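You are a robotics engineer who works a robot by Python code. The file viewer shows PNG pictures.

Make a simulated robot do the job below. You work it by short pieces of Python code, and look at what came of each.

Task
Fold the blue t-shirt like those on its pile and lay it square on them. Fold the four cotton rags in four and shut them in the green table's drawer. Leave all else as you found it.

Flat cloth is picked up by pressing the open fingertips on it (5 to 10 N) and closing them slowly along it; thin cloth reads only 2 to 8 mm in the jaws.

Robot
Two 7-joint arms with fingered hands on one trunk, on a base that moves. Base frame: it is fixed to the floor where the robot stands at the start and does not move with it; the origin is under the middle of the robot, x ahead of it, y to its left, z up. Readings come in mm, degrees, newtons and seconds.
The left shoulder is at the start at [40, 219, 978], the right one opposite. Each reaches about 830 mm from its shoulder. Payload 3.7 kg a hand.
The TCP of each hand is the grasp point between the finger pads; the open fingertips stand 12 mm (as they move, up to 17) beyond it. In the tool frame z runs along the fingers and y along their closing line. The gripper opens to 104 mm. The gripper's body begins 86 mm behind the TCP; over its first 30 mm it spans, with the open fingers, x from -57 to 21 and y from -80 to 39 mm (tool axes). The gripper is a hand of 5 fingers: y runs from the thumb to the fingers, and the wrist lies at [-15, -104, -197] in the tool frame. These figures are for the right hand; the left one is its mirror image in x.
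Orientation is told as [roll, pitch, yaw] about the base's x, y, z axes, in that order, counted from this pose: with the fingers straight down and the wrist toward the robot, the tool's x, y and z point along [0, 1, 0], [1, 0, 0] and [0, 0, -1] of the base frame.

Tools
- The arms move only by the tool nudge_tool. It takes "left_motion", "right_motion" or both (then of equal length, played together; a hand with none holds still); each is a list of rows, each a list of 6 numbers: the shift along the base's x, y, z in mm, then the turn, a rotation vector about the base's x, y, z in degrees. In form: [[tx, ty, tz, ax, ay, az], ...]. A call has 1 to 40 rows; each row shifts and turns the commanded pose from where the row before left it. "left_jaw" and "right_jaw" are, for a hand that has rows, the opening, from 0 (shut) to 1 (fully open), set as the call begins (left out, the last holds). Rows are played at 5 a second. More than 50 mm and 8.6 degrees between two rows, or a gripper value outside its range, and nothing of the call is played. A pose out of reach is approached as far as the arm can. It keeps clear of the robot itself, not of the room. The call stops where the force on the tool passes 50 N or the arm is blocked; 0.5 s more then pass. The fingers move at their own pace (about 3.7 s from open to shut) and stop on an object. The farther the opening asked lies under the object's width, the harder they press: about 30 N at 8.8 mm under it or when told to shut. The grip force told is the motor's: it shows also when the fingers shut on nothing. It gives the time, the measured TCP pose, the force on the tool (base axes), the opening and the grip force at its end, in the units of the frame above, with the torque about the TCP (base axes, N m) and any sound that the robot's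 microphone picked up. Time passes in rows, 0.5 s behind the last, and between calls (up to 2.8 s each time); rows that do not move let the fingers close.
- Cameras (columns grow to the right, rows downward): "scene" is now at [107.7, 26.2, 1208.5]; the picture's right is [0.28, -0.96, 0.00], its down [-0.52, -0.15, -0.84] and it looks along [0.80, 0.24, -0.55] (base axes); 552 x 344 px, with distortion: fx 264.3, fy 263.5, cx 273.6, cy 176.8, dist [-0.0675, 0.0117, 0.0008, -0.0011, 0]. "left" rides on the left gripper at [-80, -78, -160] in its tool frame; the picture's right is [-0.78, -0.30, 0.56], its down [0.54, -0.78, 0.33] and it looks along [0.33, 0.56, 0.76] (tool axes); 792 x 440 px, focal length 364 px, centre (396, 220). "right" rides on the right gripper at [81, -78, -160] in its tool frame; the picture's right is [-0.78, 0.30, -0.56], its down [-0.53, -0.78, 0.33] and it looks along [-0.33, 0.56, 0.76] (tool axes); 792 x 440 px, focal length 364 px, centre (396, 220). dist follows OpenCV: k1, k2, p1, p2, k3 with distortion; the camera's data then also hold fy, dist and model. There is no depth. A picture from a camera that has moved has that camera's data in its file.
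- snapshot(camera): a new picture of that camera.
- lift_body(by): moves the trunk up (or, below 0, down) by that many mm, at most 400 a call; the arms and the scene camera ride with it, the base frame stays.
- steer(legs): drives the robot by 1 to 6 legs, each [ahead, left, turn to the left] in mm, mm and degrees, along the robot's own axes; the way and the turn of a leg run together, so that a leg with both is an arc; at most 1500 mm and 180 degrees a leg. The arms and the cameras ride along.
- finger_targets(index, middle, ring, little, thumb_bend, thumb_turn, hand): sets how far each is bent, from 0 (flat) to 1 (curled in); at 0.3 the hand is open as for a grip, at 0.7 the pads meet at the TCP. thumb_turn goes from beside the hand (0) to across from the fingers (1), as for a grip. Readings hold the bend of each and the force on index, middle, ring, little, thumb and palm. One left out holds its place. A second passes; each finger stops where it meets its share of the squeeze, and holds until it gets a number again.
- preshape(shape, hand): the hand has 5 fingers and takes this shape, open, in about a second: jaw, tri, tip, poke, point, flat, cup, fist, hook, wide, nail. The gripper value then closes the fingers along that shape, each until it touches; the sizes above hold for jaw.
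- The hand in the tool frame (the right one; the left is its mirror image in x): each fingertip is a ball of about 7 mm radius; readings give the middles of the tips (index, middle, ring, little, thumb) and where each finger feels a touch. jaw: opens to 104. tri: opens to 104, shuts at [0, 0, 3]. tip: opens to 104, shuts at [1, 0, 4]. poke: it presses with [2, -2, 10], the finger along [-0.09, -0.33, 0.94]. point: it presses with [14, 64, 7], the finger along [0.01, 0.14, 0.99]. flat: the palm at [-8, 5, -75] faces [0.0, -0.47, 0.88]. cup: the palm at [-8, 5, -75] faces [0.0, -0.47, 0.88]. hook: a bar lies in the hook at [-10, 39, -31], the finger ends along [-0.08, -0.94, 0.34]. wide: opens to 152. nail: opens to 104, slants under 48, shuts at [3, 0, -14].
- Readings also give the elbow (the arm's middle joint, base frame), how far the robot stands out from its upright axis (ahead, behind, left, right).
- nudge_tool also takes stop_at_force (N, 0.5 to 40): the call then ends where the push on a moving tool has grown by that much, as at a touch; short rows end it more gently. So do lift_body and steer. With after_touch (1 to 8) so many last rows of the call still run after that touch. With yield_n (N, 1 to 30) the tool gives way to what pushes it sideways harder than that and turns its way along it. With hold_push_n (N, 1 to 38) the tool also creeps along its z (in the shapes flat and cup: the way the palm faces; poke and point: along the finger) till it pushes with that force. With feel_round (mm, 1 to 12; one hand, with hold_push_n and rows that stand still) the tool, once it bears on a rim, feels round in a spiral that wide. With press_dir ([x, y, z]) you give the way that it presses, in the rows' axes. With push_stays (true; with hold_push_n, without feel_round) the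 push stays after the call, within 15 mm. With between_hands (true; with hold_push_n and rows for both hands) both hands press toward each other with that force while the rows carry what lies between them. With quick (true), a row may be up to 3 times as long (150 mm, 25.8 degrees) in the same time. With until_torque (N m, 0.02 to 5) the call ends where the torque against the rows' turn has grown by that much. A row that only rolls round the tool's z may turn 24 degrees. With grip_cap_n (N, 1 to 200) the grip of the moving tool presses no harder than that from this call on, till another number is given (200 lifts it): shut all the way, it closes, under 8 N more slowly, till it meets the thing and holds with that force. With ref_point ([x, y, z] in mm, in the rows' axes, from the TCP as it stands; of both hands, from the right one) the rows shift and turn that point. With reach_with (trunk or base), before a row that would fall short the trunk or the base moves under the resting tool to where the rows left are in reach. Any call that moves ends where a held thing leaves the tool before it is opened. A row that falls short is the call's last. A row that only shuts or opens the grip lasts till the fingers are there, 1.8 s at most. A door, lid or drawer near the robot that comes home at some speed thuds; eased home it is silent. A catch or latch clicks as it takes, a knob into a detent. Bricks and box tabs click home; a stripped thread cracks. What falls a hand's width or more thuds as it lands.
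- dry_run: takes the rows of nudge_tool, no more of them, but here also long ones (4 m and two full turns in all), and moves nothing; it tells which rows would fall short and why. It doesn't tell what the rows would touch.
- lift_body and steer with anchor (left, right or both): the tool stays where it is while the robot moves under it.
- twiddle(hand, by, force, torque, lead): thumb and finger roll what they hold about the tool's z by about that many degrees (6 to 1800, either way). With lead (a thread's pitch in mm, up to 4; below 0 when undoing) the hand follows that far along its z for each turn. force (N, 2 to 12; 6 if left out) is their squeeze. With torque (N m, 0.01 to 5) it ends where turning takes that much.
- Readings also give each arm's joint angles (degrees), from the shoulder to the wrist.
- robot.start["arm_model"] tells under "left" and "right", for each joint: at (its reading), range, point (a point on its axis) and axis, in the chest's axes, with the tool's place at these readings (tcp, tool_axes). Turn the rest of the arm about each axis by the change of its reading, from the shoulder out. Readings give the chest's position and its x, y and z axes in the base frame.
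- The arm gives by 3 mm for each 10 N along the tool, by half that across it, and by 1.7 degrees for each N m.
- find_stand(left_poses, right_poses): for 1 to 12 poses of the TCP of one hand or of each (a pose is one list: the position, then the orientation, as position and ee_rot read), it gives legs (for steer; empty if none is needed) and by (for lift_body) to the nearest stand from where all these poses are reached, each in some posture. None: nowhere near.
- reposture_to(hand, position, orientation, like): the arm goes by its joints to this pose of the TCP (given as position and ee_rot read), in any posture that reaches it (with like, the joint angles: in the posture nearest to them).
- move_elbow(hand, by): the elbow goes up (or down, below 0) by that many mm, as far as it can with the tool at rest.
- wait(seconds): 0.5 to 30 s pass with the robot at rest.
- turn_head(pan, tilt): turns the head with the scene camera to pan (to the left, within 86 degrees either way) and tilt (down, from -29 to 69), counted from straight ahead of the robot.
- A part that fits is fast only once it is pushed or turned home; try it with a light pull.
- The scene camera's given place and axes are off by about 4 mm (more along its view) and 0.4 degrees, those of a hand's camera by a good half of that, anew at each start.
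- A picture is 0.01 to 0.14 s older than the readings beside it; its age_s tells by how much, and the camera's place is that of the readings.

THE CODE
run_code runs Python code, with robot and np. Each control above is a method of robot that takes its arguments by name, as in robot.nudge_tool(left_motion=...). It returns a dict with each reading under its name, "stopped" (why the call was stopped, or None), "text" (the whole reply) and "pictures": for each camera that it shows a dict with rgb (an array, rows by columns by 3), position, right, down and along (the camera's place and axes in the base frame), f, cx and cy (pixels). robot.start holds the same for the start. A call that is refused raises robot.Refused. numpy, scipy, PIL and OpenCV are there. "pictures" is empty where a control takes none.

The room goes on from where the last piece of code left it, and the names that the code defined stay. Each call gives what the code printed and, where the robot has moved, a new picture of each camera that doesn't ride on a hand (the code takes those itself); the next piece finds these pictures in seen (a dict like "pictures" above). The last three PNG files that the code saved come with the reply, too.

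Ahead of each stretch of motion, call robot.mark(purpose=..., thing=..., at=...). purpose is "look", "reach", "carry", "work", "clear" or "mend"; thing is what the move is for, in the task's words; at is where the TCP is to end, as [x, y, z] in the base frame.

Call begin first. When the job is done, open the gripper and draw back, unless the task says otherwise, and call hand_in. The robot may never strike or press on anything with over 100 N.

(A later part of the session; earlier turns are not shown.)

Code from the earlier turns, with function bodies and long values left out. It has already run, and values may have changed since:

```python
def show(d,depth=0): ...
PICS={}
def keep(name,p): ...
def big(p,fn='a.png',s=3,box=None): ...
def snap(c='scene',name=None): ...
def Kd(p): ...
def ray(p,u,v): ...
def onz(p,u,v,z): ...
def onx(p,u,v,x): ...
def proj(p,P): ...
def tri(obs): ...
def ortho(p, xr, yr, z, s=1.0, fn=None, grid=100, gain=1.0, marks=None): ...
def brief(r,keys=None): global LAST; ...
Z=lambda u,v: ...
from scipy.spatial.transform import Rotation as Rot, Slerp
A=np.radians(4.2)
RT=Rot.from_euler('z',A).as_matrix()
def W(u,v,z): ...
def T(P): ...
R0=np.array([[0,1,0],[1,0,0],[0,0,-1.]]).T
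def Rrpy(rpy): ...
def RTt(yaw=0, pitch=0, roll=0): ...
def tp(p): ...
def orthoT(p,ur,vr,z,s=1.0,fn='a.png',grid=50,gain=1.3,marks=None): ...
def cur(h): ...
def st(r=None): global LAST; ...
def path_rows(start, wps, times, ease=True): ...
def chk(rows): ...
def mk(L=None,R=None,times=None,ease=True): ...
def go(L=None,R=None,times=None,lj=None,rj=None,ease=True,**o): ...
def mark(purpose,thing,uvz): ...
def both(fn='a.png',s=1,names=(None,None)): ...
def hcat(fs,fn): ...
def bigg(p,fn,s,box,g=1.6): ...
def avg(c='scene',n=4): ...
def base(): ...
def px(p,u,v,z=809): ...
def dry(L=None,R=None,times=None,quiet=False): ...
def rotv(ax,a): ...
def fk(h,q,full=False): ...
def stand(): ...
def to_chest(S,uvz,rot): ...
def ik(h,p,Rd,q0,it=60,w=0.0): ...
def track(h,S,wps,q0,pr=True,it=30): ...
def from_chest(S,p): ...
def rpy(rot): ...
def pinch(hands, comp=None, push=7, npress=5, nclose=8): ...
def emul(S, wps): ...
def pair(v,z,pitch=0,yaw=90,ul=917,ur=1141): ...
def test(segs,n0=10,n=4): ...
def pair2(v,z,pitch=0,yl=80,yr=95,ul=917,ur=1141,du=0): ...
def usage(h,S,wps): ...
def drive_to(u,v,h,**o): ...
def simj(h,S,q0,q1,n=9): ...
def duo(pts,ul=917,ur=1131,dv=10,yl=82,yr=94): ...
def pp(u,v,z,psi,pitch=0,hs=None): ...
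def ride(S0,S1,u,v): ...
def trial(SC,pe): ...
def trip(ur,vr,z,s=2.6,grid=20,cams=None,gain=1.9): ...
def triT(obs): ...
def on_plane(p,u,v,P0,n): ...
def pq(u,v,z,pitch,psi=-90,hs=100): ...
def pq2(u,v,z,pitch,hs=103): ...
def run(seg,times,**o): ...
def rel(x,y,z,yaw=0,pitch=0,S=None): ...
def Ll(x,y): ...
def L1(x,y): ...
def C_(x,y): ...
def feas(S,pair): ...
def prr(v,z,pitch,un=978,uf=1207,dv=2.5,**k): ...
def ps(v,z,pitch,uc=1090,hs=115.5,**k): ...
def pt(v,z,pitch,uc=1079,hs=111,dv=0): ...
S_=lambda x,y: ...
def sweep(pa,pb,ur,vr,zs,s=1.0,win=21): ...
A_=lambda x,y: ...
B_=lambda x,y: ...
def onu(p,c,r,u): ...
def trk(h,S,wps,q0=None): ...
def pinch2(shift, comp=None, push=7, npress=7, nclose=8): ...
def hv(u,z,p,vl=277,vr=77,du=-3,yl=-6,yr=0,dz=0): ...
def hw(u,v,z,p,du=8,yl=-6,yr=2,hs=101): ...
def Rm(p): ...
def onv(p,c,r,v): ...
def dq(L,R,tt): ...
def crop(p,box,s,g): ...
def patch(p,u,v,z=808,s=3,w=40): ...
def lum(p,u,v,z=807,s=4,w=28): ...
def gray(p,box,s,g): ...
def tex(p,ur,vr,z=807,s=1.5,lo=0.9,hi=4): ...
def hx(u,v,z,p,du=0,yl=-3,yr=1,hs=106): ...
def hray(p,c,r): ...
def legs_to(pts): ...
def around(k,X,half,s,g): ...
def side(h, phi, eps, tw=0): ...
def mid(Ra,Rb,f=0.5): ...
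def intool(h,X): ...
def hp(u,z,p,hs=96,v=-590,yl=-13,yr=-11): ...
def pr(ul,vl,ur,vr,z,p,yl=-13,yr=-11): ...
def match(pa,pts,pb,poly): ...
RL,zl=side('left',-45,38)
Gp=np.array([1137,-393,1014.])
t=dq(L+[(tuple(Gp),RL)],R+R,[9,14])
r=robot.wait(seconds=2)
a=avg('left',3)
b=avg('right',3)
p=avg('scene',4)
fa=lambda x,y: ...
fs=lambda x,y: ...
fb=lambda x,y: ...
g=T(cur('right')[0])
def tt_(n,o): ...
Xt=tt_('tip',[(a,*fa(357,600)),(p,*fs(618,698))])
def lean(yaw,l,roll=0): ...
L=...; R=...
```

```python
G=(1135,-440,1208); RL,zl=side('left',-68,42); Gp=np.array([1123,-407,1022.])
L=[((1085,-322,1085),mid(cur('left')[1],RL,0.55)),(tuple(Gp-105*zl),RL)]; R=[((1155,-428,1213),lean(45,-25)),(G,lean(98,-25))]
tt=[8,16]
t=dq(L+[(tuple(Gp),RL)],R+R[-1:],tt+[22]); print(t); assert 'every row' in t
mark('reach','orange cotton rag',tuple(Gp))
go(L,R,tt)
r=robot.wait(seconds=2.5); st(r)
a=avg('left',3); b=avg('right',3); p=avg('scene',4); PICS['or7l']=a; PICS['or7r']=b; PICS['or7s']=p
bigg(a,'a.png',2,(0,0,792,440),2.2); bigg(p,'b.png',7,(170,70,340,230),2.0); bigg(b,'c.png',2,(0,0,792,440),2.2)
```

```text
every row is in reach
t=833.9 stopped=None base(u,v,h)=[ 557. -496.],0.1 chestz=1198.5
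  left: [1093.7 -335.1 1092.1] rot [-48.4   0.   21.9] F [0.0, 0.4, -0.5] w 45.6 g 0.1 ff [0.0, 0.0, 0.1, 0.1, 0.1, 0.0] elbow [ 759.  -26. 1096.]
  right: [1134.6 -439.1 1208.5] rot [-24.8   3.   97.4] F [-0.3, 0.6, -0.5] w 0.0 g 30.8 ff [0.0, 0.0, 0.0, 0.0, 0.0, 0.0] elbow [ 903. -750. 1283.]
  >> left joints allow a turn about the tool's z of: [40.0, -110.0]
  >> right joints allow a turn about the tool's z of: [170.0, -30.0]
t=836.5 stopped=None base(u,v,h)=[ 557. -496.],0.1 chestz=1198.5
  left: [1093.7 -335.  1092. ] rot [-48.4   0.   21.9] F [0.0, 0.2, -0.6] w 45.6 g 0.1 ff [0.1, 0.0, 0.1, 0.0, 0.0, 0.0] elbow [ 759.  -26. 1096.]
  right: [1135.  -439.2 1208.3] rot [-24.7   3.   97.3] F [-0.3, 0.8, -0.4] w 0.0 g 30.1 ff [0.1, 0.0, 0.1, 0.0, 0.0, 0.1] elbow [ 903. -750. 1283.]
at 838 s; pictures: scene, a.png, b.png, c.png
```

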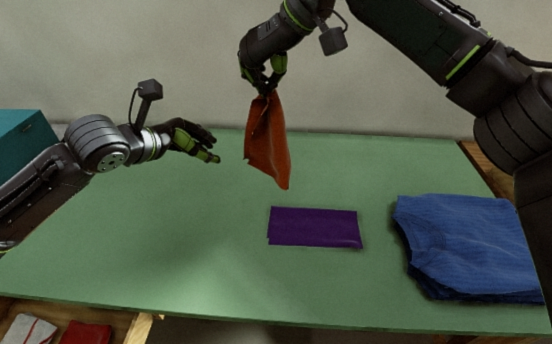

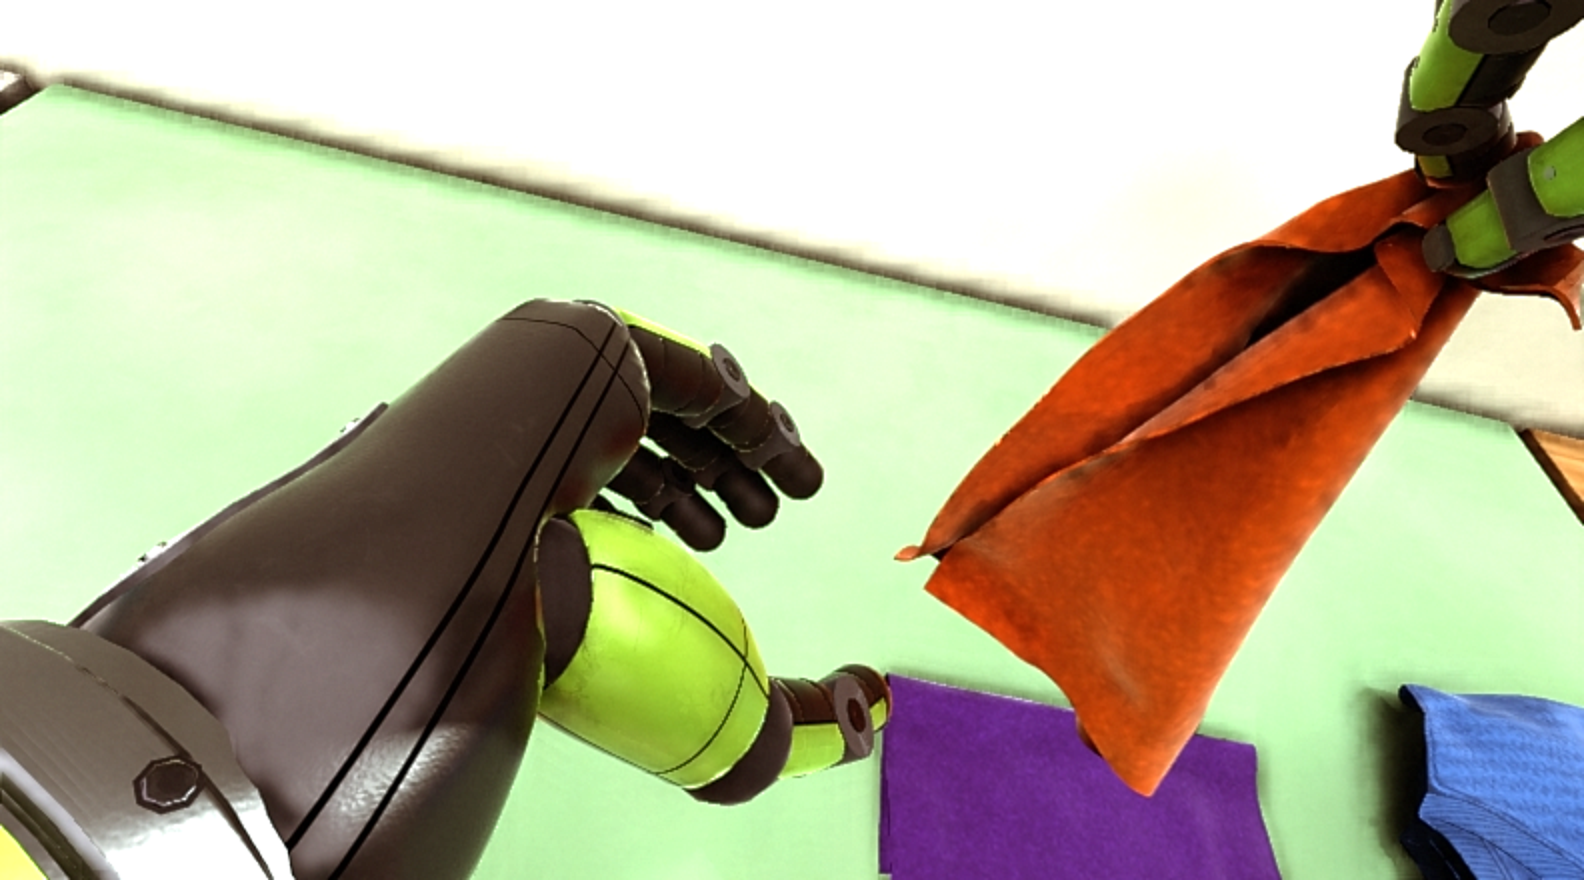

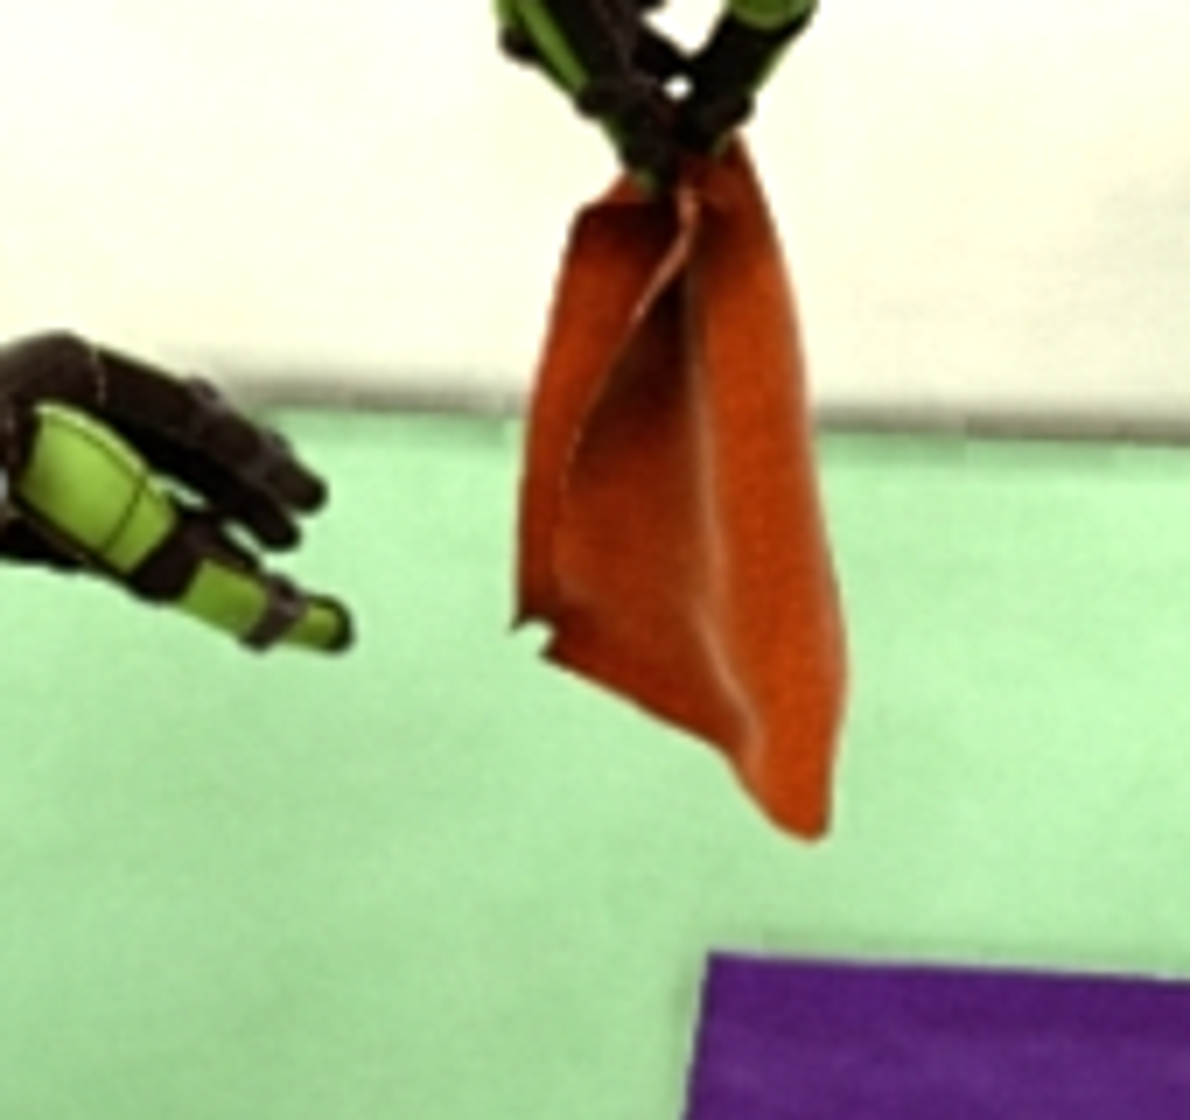

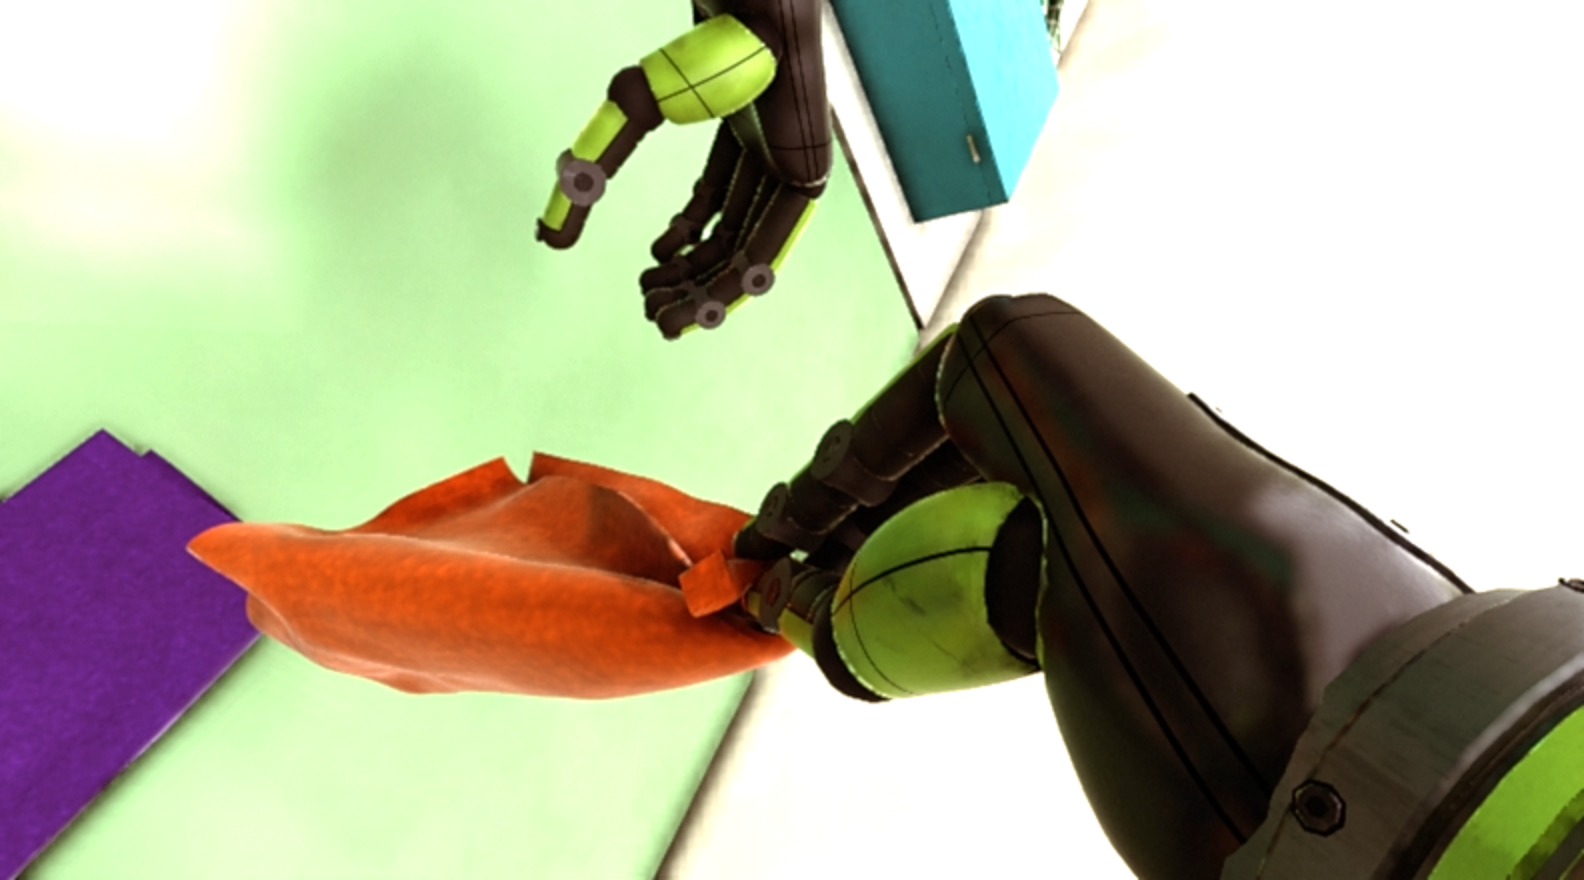

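```python
bigg(a,'a.png',7,(580,40,792,240),2.0); bigg(a,'b.png',7,(420,200,620,400),2.0); bigg(b,'c.png',6,(160,200,420,360),2.0)
g=T(cur('right')[0])
fa=lambda x,y:(x/2,y/2); fs=lambda x,y:(170+x/7,70+y/7)
X1=tt_('far corner',[(a,*fa(895,557)),(p,*fs(510,632)),(b,*fa(534,452))])
X2=tt_('near corner',[(a,*fa(924,590)),(p,*fs(541,656)),(b,*fa(503,457))])
X3=tt_('tip',[(a,*fa(1148,797)),(p,*fs(815,842)),(b,*fa(188,547))])
```

```text
far corner [1142. -381. 1031.] [[0.9, 0.0], [-1.3, -0.5], [-2.6, 1.7]] d 187.0 rel [   7.   58. -177.]
near corner [1133. -393. 1028.] [[0.8, -1.3], [-1.2, -0.4], [-3.5, 1.2]] d 186.0 rel [  -2.   46. -180.]
tip [1081. -488. 1000.] [[-0.1, -2.5], [-0.8, -0.1], [-4.9, 0.4]] d 221.0 rel [ -54.  -49. -208.]
at 838 s; pictures: a.png, b.png, c.png
```

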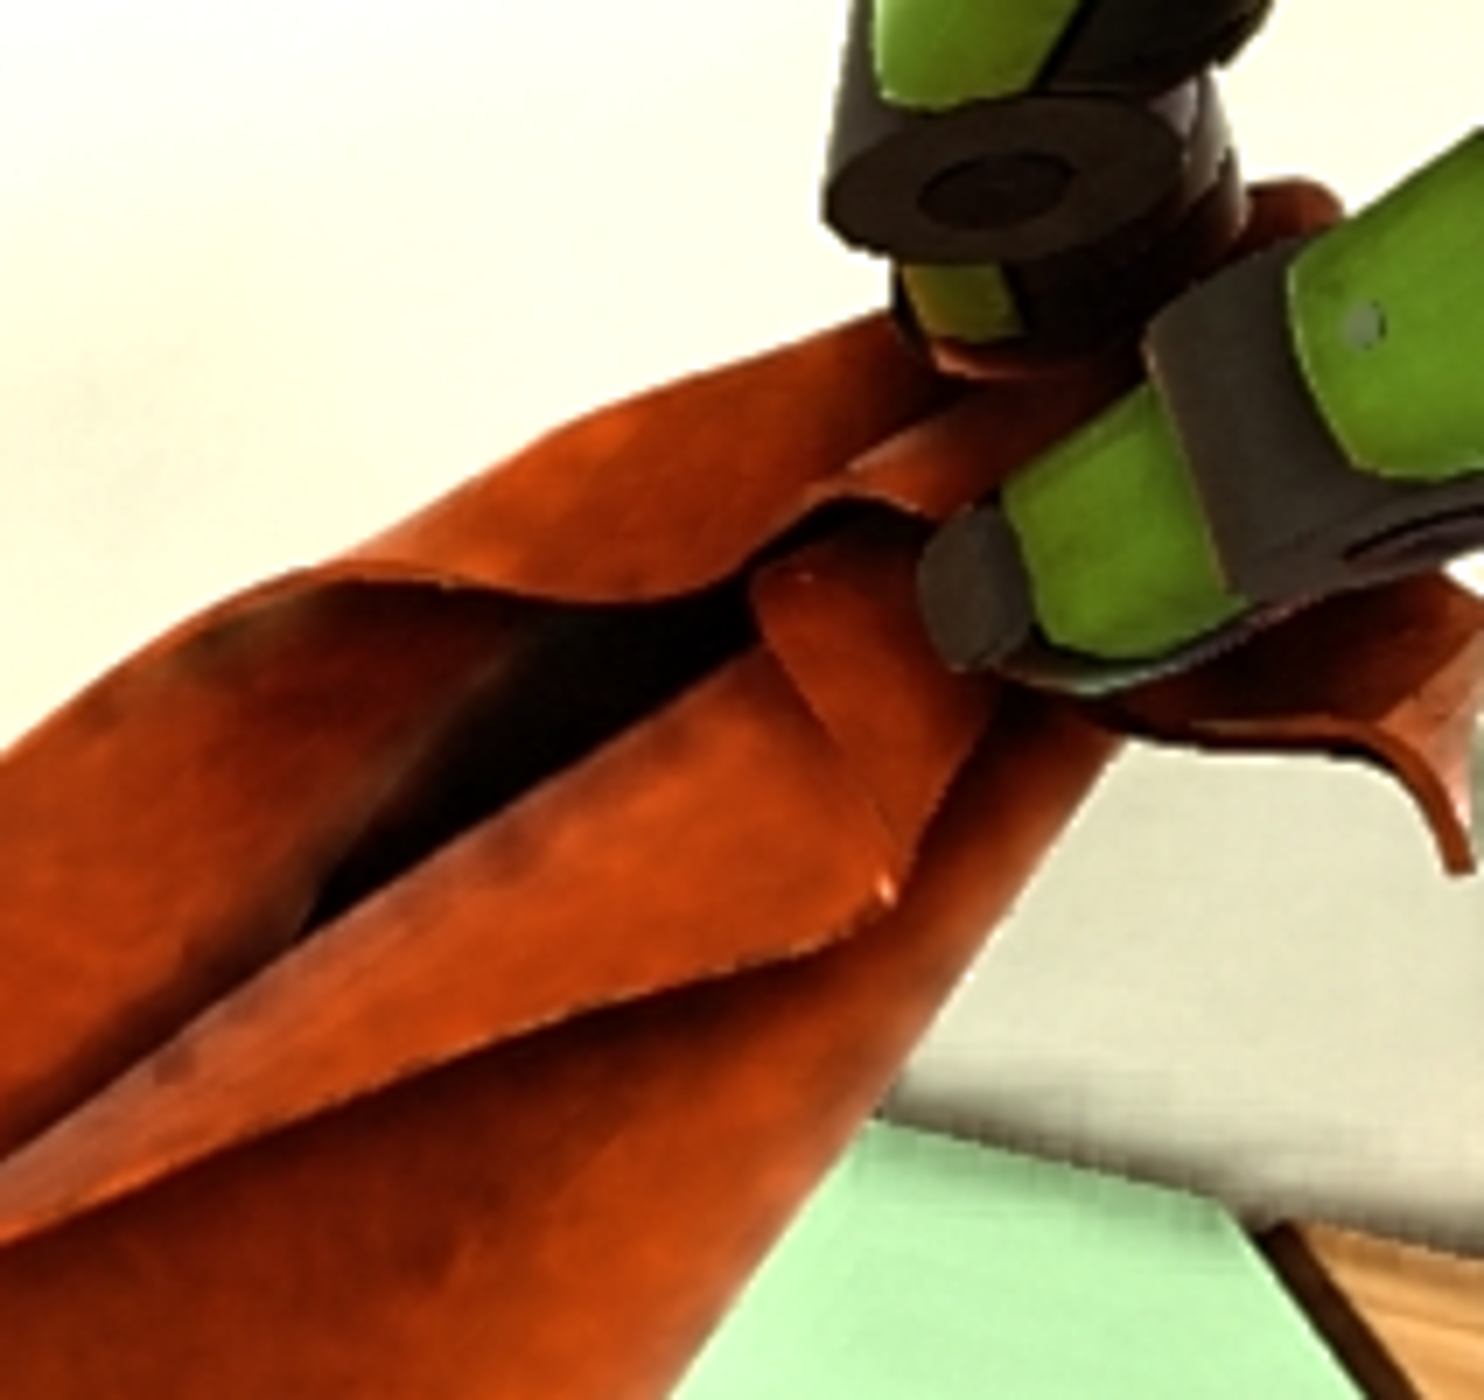

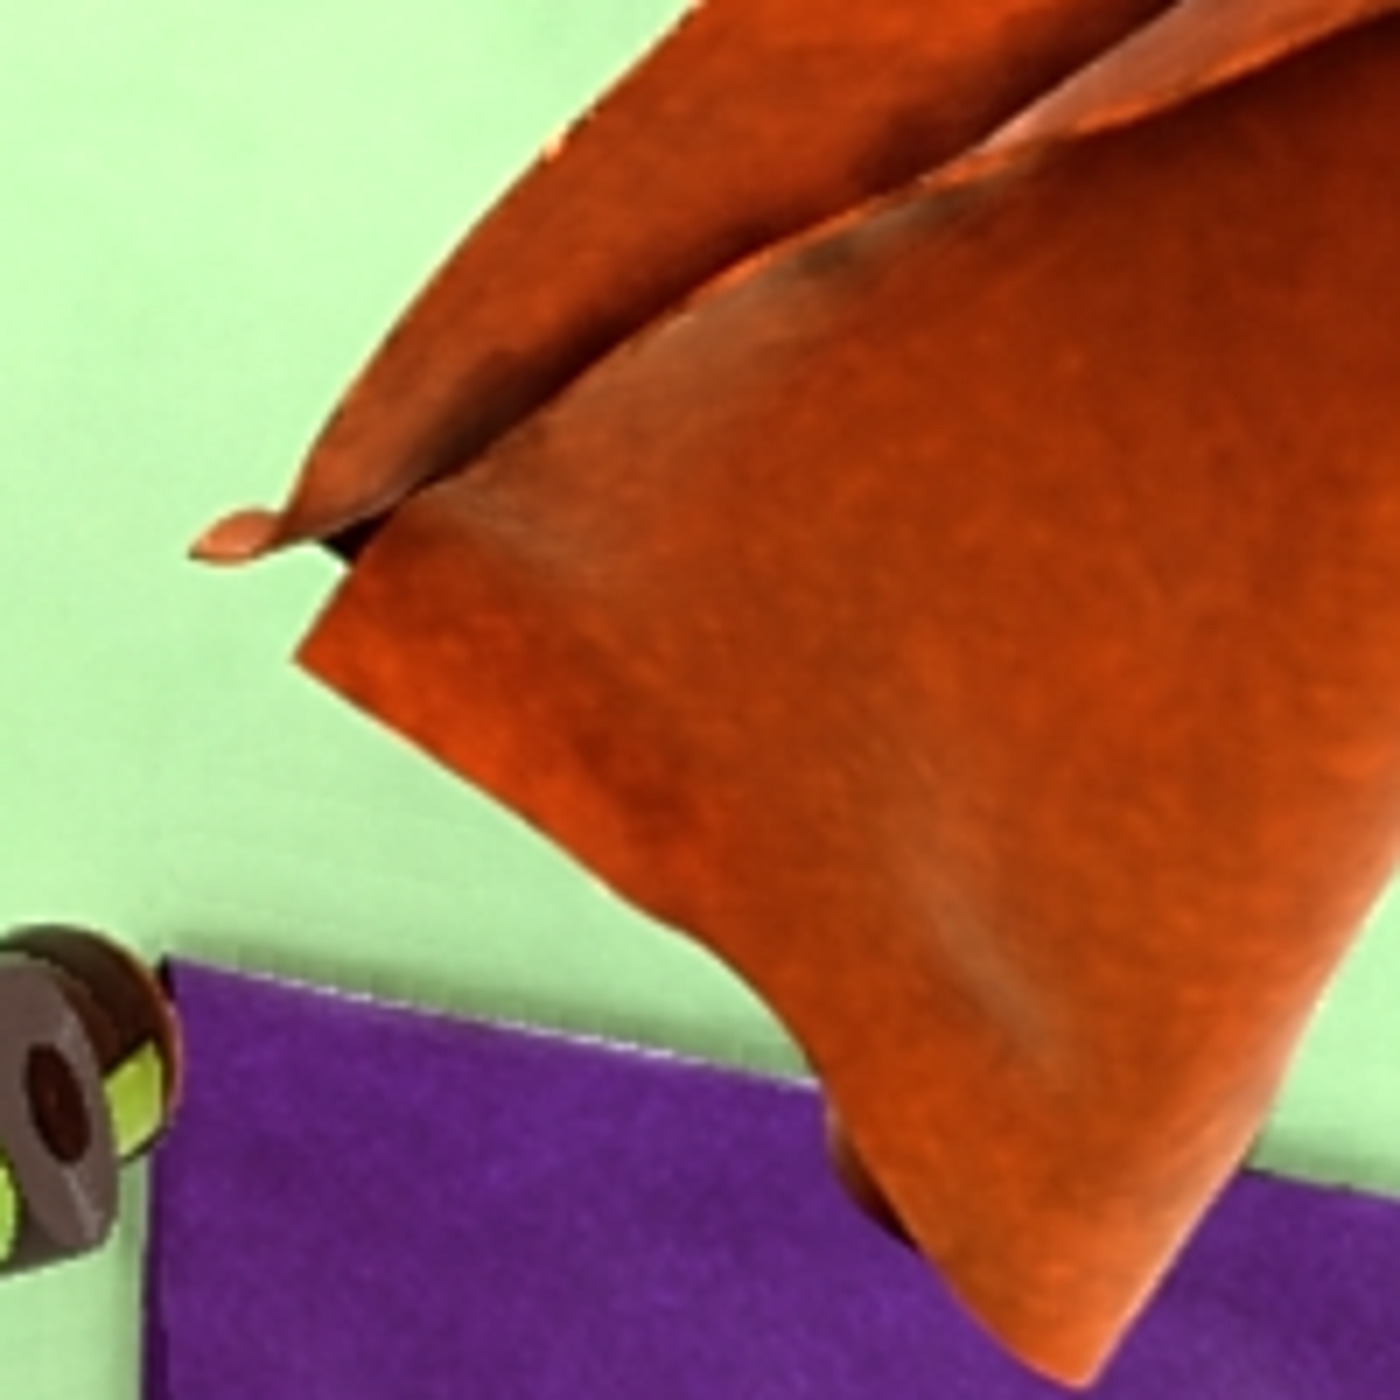

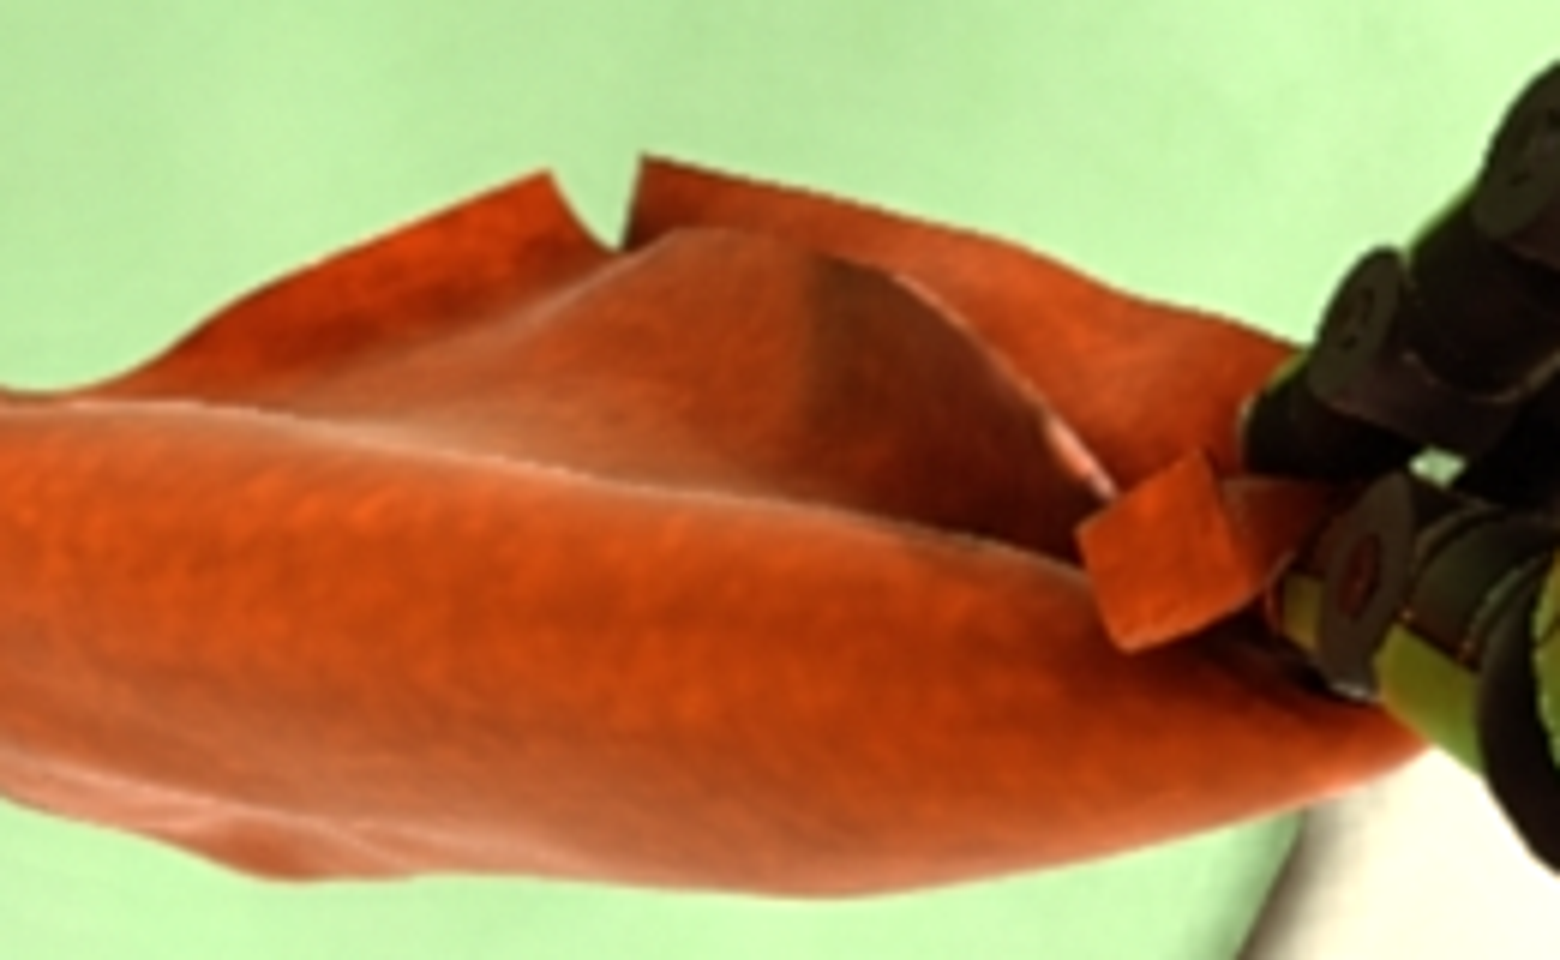

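```python
print('Q edge'); Qe=match(a,[fa(*q) for q in [(895,557),(925,543),(945,503),(995,440),(1040,395),(1090,350),(1150,305),(1200,268),(1250,242)]],p,[fs(*q) for q in [(510,632),(518,605),(519,500),(533,380),(558,280),(578,212),(620,180)]])
print('R edge'); Re=match(a,[fa(*q) for q in [(924,590),(955,542),(1000,510),(1040,480),(1090,457),(1130,440),(1190,418),(1250,392),(1340,365),(1412,340)]],p,[fs(*q) for q in [(541,656),(555,625),(557,560),(566,480),(598,385),(640,315),(685,240),(688,195)]])
print('R bottom'); Rb=match(a,[fa(*q) for q in [(980,630),(1040,672),(1072,705),(1110,760)]],p,[fs(*q) for q in [(541,656),(640,708),(715,748),(760,805),(815,842)]])
for nm,E in (('Q',Qe),('R',Re)):
    print(nm,[(proj(b,[X])[0]*2).round().tolist() for X in E])
```

```text
Q edge
(447.5, 278.5) [242.9 160.3] 1.6 [1146. -383. 1026.] [ 7.1 31.  92.1]
(462.5, 271.5) [244.  155.8] 0.2 [1143. -388. 1043.] [-8.  25.7 83.1]
(472.5, 251.5) [244.1 147.7] 0.0 [1148. -389. 1062.] [-24.1  30.2  72.3]
(497.5, 220.0) [244.9 135. ] 0.9 [1151. -393. 1095.] [-51.9  31.3  53.8]
(520.0, 197.5) [246.  125.7] 0.4 [1150. -397. 1118.] [-71.7  29.6  40.9]
(545.0, 175.0) [247.8 117.7] 0.1 [1151. -402. 1138.] [-89.4  28.2  31.7]
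(575.0, 152.5) [249.7 110. ] 0.5 [1149. -407. 1157.] [-106.7   24.7   22.3]
(600.0, 134.0) [251.5 103.9] 0.2 [1149. -411. 1171.] [-119.6   22.5   16.2]
(625.0, 121.0) [253.3  99.7] 0.0 [1146. -416. 1181.] [-129.6   18.6   11.6]
R edge
(462.0, 295.0) [247.3 163.7] 2.7 [1135. -395. 1025.] [ 3.3 16.1 97.9]
(477.5, 271.0) [249.4 155.4] 0.4 [1146. -400. 1042.] [-15.7  24.2  92.8]
(500.0, 255.0) [250.  146.2] 0.5 [1141. -404. 1072.] [-39.1  18.6  74.5]
(520.0, 240.0) [250.9 138.6] 0.0 [1139. -407. 1094.] [-56.9  15.4  61.8]
(545.0, 228.5) [253.  132.4] 0.1 [1136. -413. 1112.] [-73.4  10.   52.8]
(565.0, 220.0) [254.5 127.8] 0.4 [1133. -417. 1125.] [-84.9   5.8  46.3]
(595.0, 209.0) [256.9 122.5] 0.4 [1129. -424. 1140.] [-99.4  -0.1  39.3]
(625.0, 196.0) [260.2 117.1] 0.2 [1128. -431. 1153.] [-113.2   -3.4   35.4]
(670.0, 182.5) [263.8 111. ] 0.6 [1124. -439. 1170.] [-129.4  -10.9   28.8]
(706.0, 170.0) [266.8 106.1] 0.3 [1122. -445. 1181.] [-141.2  -15.1   24.7]
R bottom
(490.0, 315.0) [252.6 166.5] 0.0 [1117. -411. 1033.] [-8.6 -6.9 97.9]
(520.0, 336.0) [264.6 172.8] 0.0 [1110. -438. 1022.] [-15.4 -23.3 122.6]
(536.0, 352.5) [263.2 172.1] 0.0 [1092. -438. 1040.] [-24.  -40.3 104.8]
(555.0, 380.0) [252.  166.2] 0.0 [1060. -420. 1082.] [-36.4 -62.6  55.9]
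Q [[525.0, 464.0], [536.0, 466.0], [570.0, 474.0], [620.0, 485.0], [656.0, 492.0], [687.0, 503.0], [718.0, 513.0], [743.0, 523.0], [759.0, 530.0]]
R [[492.0, 465.0], [523.0, 491.0], [554.0, 490.0], [581.0, 493.0], [599.0, 499.0], [612.0, 502.0], [627.0, 509.0], [642.0, 525.0], [658.0, 538.0], [673.0, 552.0]]
at 838 s; pictures: none, as the robot has not moved
```

```python
RL,zl=side('left',-54,42)
def thumb_at(X,Rr,half=23):
    M=RT.T@Rr.as_matrix()@R0
    return tuple(np.array(X,float)-M@np.array([0,-half,2.]))
L=[(thumb_at((1115,-378,1138),RL),RL),(thumb_at((1136,-402,1126),RL),RL)]
print(L[0][0],L[1][0]); t=dq(L+[(thumb_at((1146,-405,1046),RL),RL)],None,[7,12,18]); print(t); assert 'every row' in t
mark('reach','orange cotton rag',(1152,-404,1046))
r=go(L,None,[7,12],lj=0.32)
print(r['left_fingertips'])
a=avg('left',2); b=avg('right',2); p=avg('scene',3); PICS['or8l']=a; PICS['or8r']=b; PICS['or8s']=p
bigg(a,'a.png',4,(280,160,640,440),2.2); bigg(p,'b.png',9,(190,70,320,200),2.0); bigg(b,'c.png',5,(170,140,460,360),2.2)
```

```text
(np.float64(1132.7337717331577), np.float64(-363.2785056110871), np.float64(1139.3382612127177)) (np.float64(1153.7337717331577), np.float64(-387.2785056110871), np.float64(1127.3382612127177))
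every row is in reach
t=843.3 stopped=None base(u,v,h)=[ 557. -496.],0.1 chestz=1198.6
  left: [1154.4 -387.6 1127.5] rot [-47.8   0.5  35.6] F [-0.1, 0.0, -0.7] w 32.0 g 0.0 ff [0.0, 0.0, 0.0, 0.0, 0.0, 0.0] elbow [ 845. -106. 1102.]
  right: [1135.1 -439.4 1208.3] rot [-24.7   3.   97.3] F [-0.2, 0.8, -0.7] w 0.0 g 29.7 ff [0.0, 0.1, 0.1, 0.1, 0.0, 0.0] elbow [ 903. -750. 1284.]
  >> left joints allow a turn about the tool's z of: [70.0, -90.0]
[[-5.7, 23.6, 4.5], [11.0, 23.7, 3.7], [27.3, 24.4, 0.5], [43.7, 27.2, -13.7], [0.3, -23.2, 2.9]]
at 844 s; pictures: scene, a.png, b.png, c.png
```

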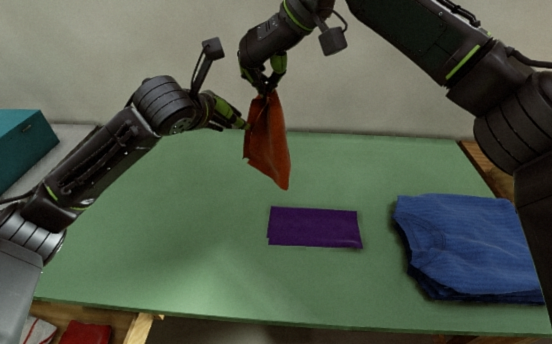

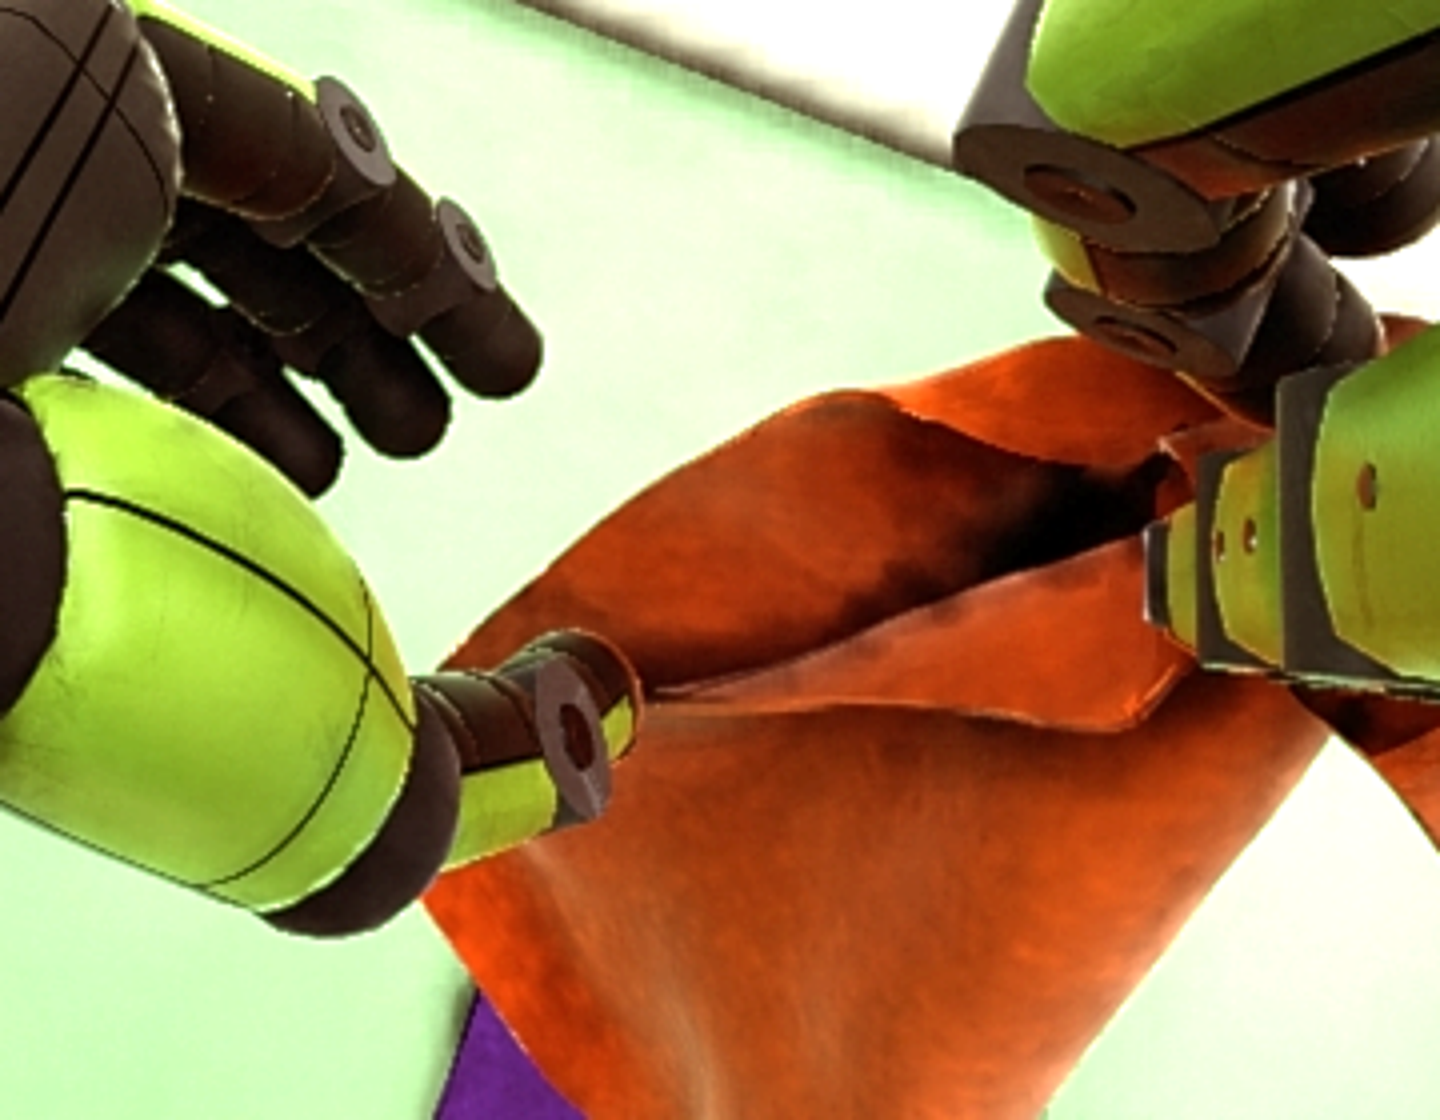

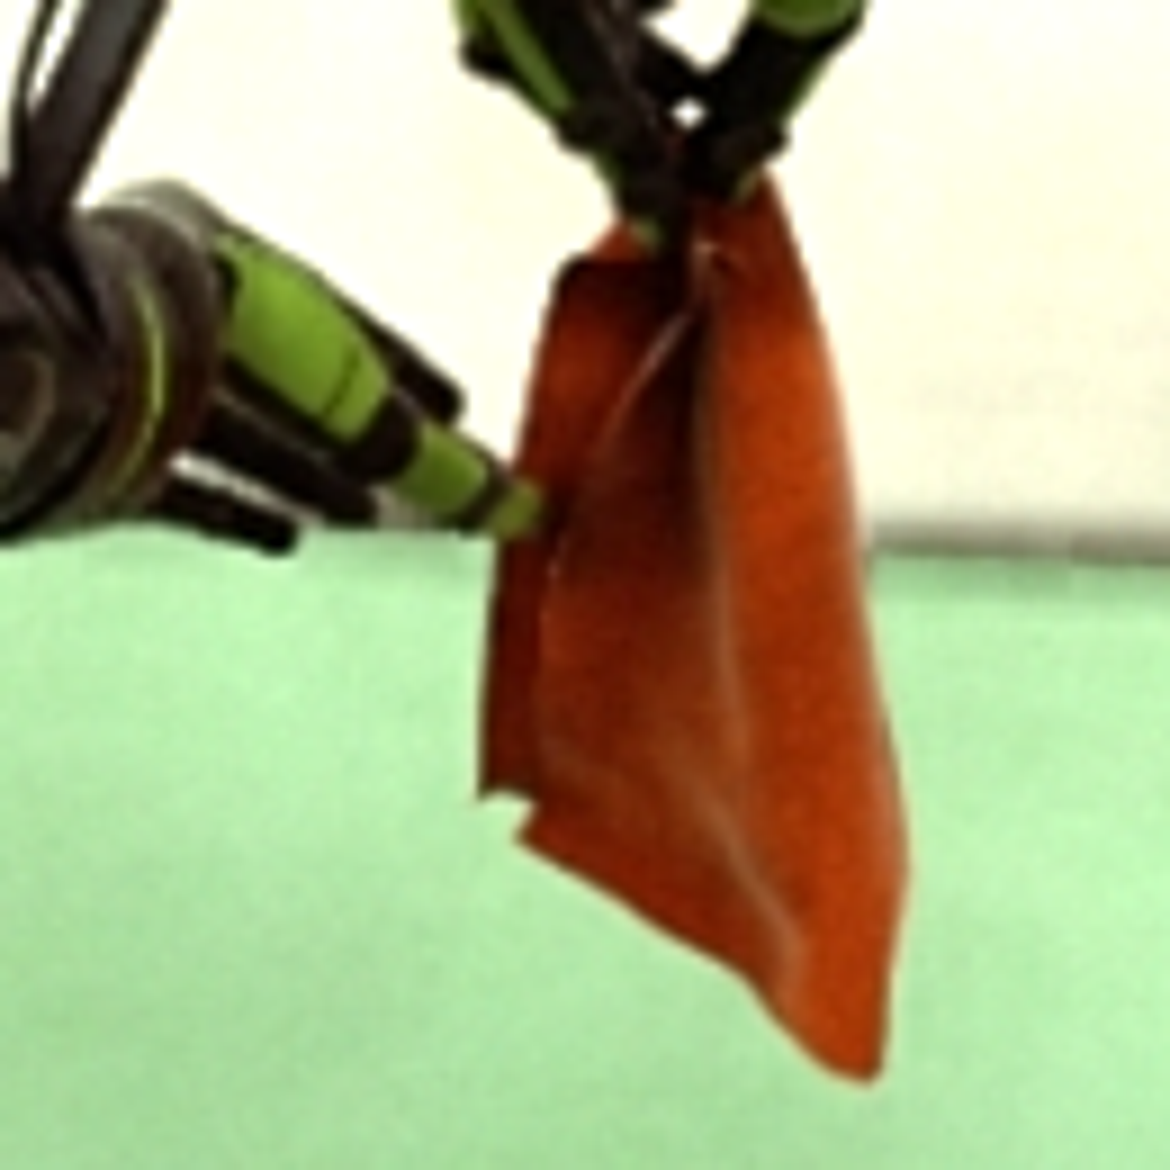

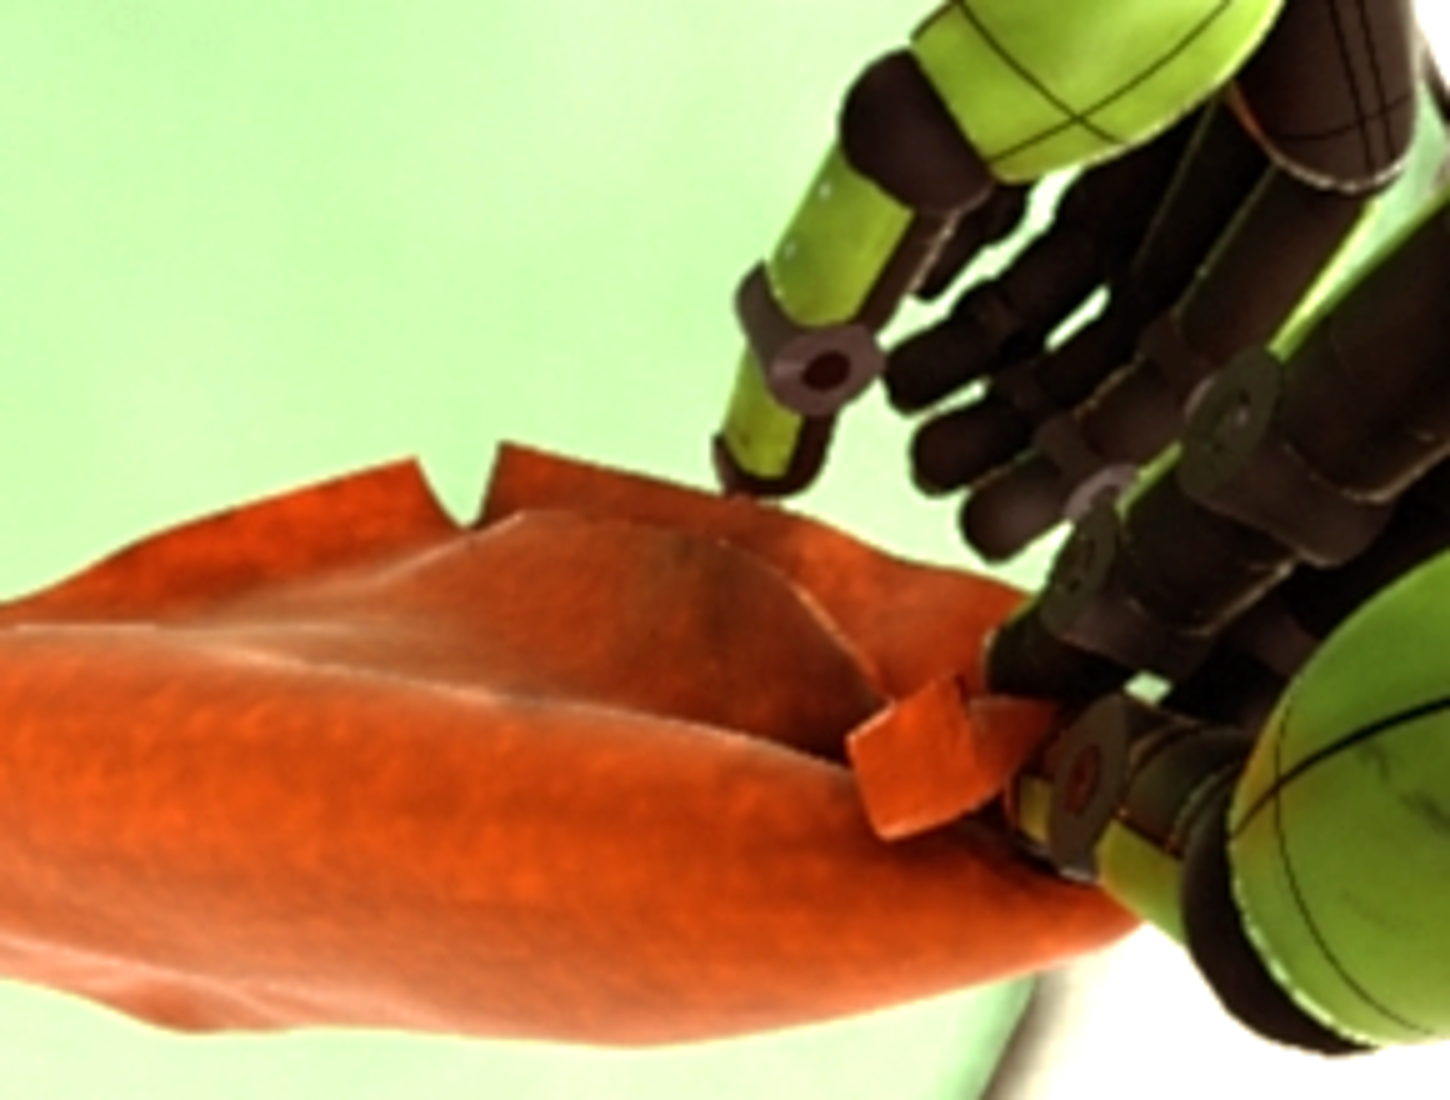

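```python
P0,Rr=cur('left'); M=Rr.as_matrix()@R0
tips=[P0+M@np.array(t) for t in LAST['left_fingertips']]
fa=lambda x,y:(280+x/4,160+y/4); fs=lambda x,y:(190+x/9,70+y/9); fb=lambda x,y:(170+x/5,140+y/5)
print('left',[((proj(a,[X])[0]-[280,160])*4).round().tolist() for X in tips])
print('scene',[((proj(p,[X])[0]-[190,70])*9).round().tolist() for X in tips])
print('right',[((proj(b,[X])[0]-[170,140])*5).round().tolist() for X in tips])
print([T(q['position']).round() for q in (a,b,p,PICS['or7l'])])
print('Q edge l+s'); match(a,[fa(*q) for q in [(440,665),(520,590),(600,520),(700,455),(830,392)]],p,[fs(*q) for q in [(478,800),(484,700),(497,550),(520,420),(545,320),(562,265)]])
print('Q edge l+r'); match(a,[fa(*q) for q in [(440,665),(520,590),(600,520),(700,455)]],b,[fb(*q) for q in [(502,442),(650,480),(800,510),(900,562),(1020,590)]])
print('R edge l+s'); match(a,[fa(*q) for q in [(650,702),(760,705),(860,703),(1000,718),(1120,730)]],p,[fs(*q) for q in [(535,800),(540,650),(552,570),(600,445),(650,355),(690,315),(705,250)]])
print('R edge l+r'); match(a,[fa(*q) for q in [(650,702),(760,705),(860,703),(1000,718)]],b,[fb(*q) for q in [(470,525),(530,512),(620,515),(720,540),(790,585),(850,655),(890,700)]])
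print('thumb',T(tips[4]).round(1))
```

```text
left [[490.0, 342.0], [397.0, 399.0], [299.0, 445.0], [147.0, 462.0], [561.0, 671.0]]
scene [[447.0, 405.0], [407.0, 461.0], [361.0, 509.0], [277.0, 538.0], [517.0, 507.0]]
right [[975.0, 568.0], [927.0, 497.0], [893.0, 421.0], [905.0, 305.0], [753.0, 497.0]]
[array([1054., -380., 1294.]), array([1005., -530., 1323.]), array([ 666., -491., 1416.]), array([ 996., -303., 1257.])]
Q edge l+s
(390.0, 326.25) [244.4 140.1] 0.1 [1152. -391. 1080.] [34.5 -3.  33.1]
(410.0, 307.5) [245.8 128.1] 0.2 [1153. -396. 1111.] [ 8.2 -6.3 15.1]
(430.0, 290.0) [247.5 118.5] 0.0 [1153. -401. 1135.] [-12.   -8.6   2.9]
(455.0, 273.75) [249.6 109.3] 0.0 [1153. -407. 1157.] [-31.4 -12.9  -8.6]
(487.5, 258.0) [252.3 100. ] 0.0 [1150. -414. 1179.] [-50.5 -19.2 -20.3]
Q edge l+r
(390.0, 326.25) [306.2 237.2] 0.4 [1147. -390. 1091.] [28.6 -7.  22.9]
(410.0, 307.5) [328.8 241.8] 0.9 [1147. -395. 1121.] [  3.8 -10.1   6.2]
(430.0, 290.0) [345.8 250.2] 0.4 [1151. -400. 1139.] [-14.  -10.5  -1.7]
(455.0, 273.75) [364.  255.7] 0.5 [1150. -406. 1161.] [-32.7 -14.9 -13.1]
R edge l+s
(442.5, 335.5) [253.6 127.5] 0.1 [1139. -415. 1122.] [ -4.6 -28.5  13.9]
(470.0, 336.25) [256.4 120. ] 0.1 [1133. -423. 1144.] [-22.5 -38.1   1.4]
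(495.0, 335.75) [259.2 114.9] 0.2 [1130. -429. 1157.] [-34.9 -44.   -4.8]
(530.0, 339.5) [262.8 108.9] 0.3 [1126. -437. 1173.] [-48.9 -52.5 -12.6]
(560.0, 342.5) [266.3 105.4] 0.4 [1124. -444. 1181.] [-58.4 -58.  -14.6]
R edge l+r
(442.5, 335.5) [315.8 249.1] 0.0 [1135. -413. 1130.] [ -8.2 -30.8   5.8]
(470.0, 336.25) [323.9 254.4] 0.4 [1131. -422. 1147.] [-23.9 -39.1  -2.6]
(495.0, 335.75) [331.  260.5] 0.0 [1129. -428. 1160.] [-35.9 -44.7  -8. ]
(530.0, 339.5) [337.5 268.1] 0.5 [1125. -437. 1174.] [-49.2 -52.7 -13.8]
thumb [1136.7 -402.7 1125.5]
at 844 s; pictures: none, as the robot has not moved
```

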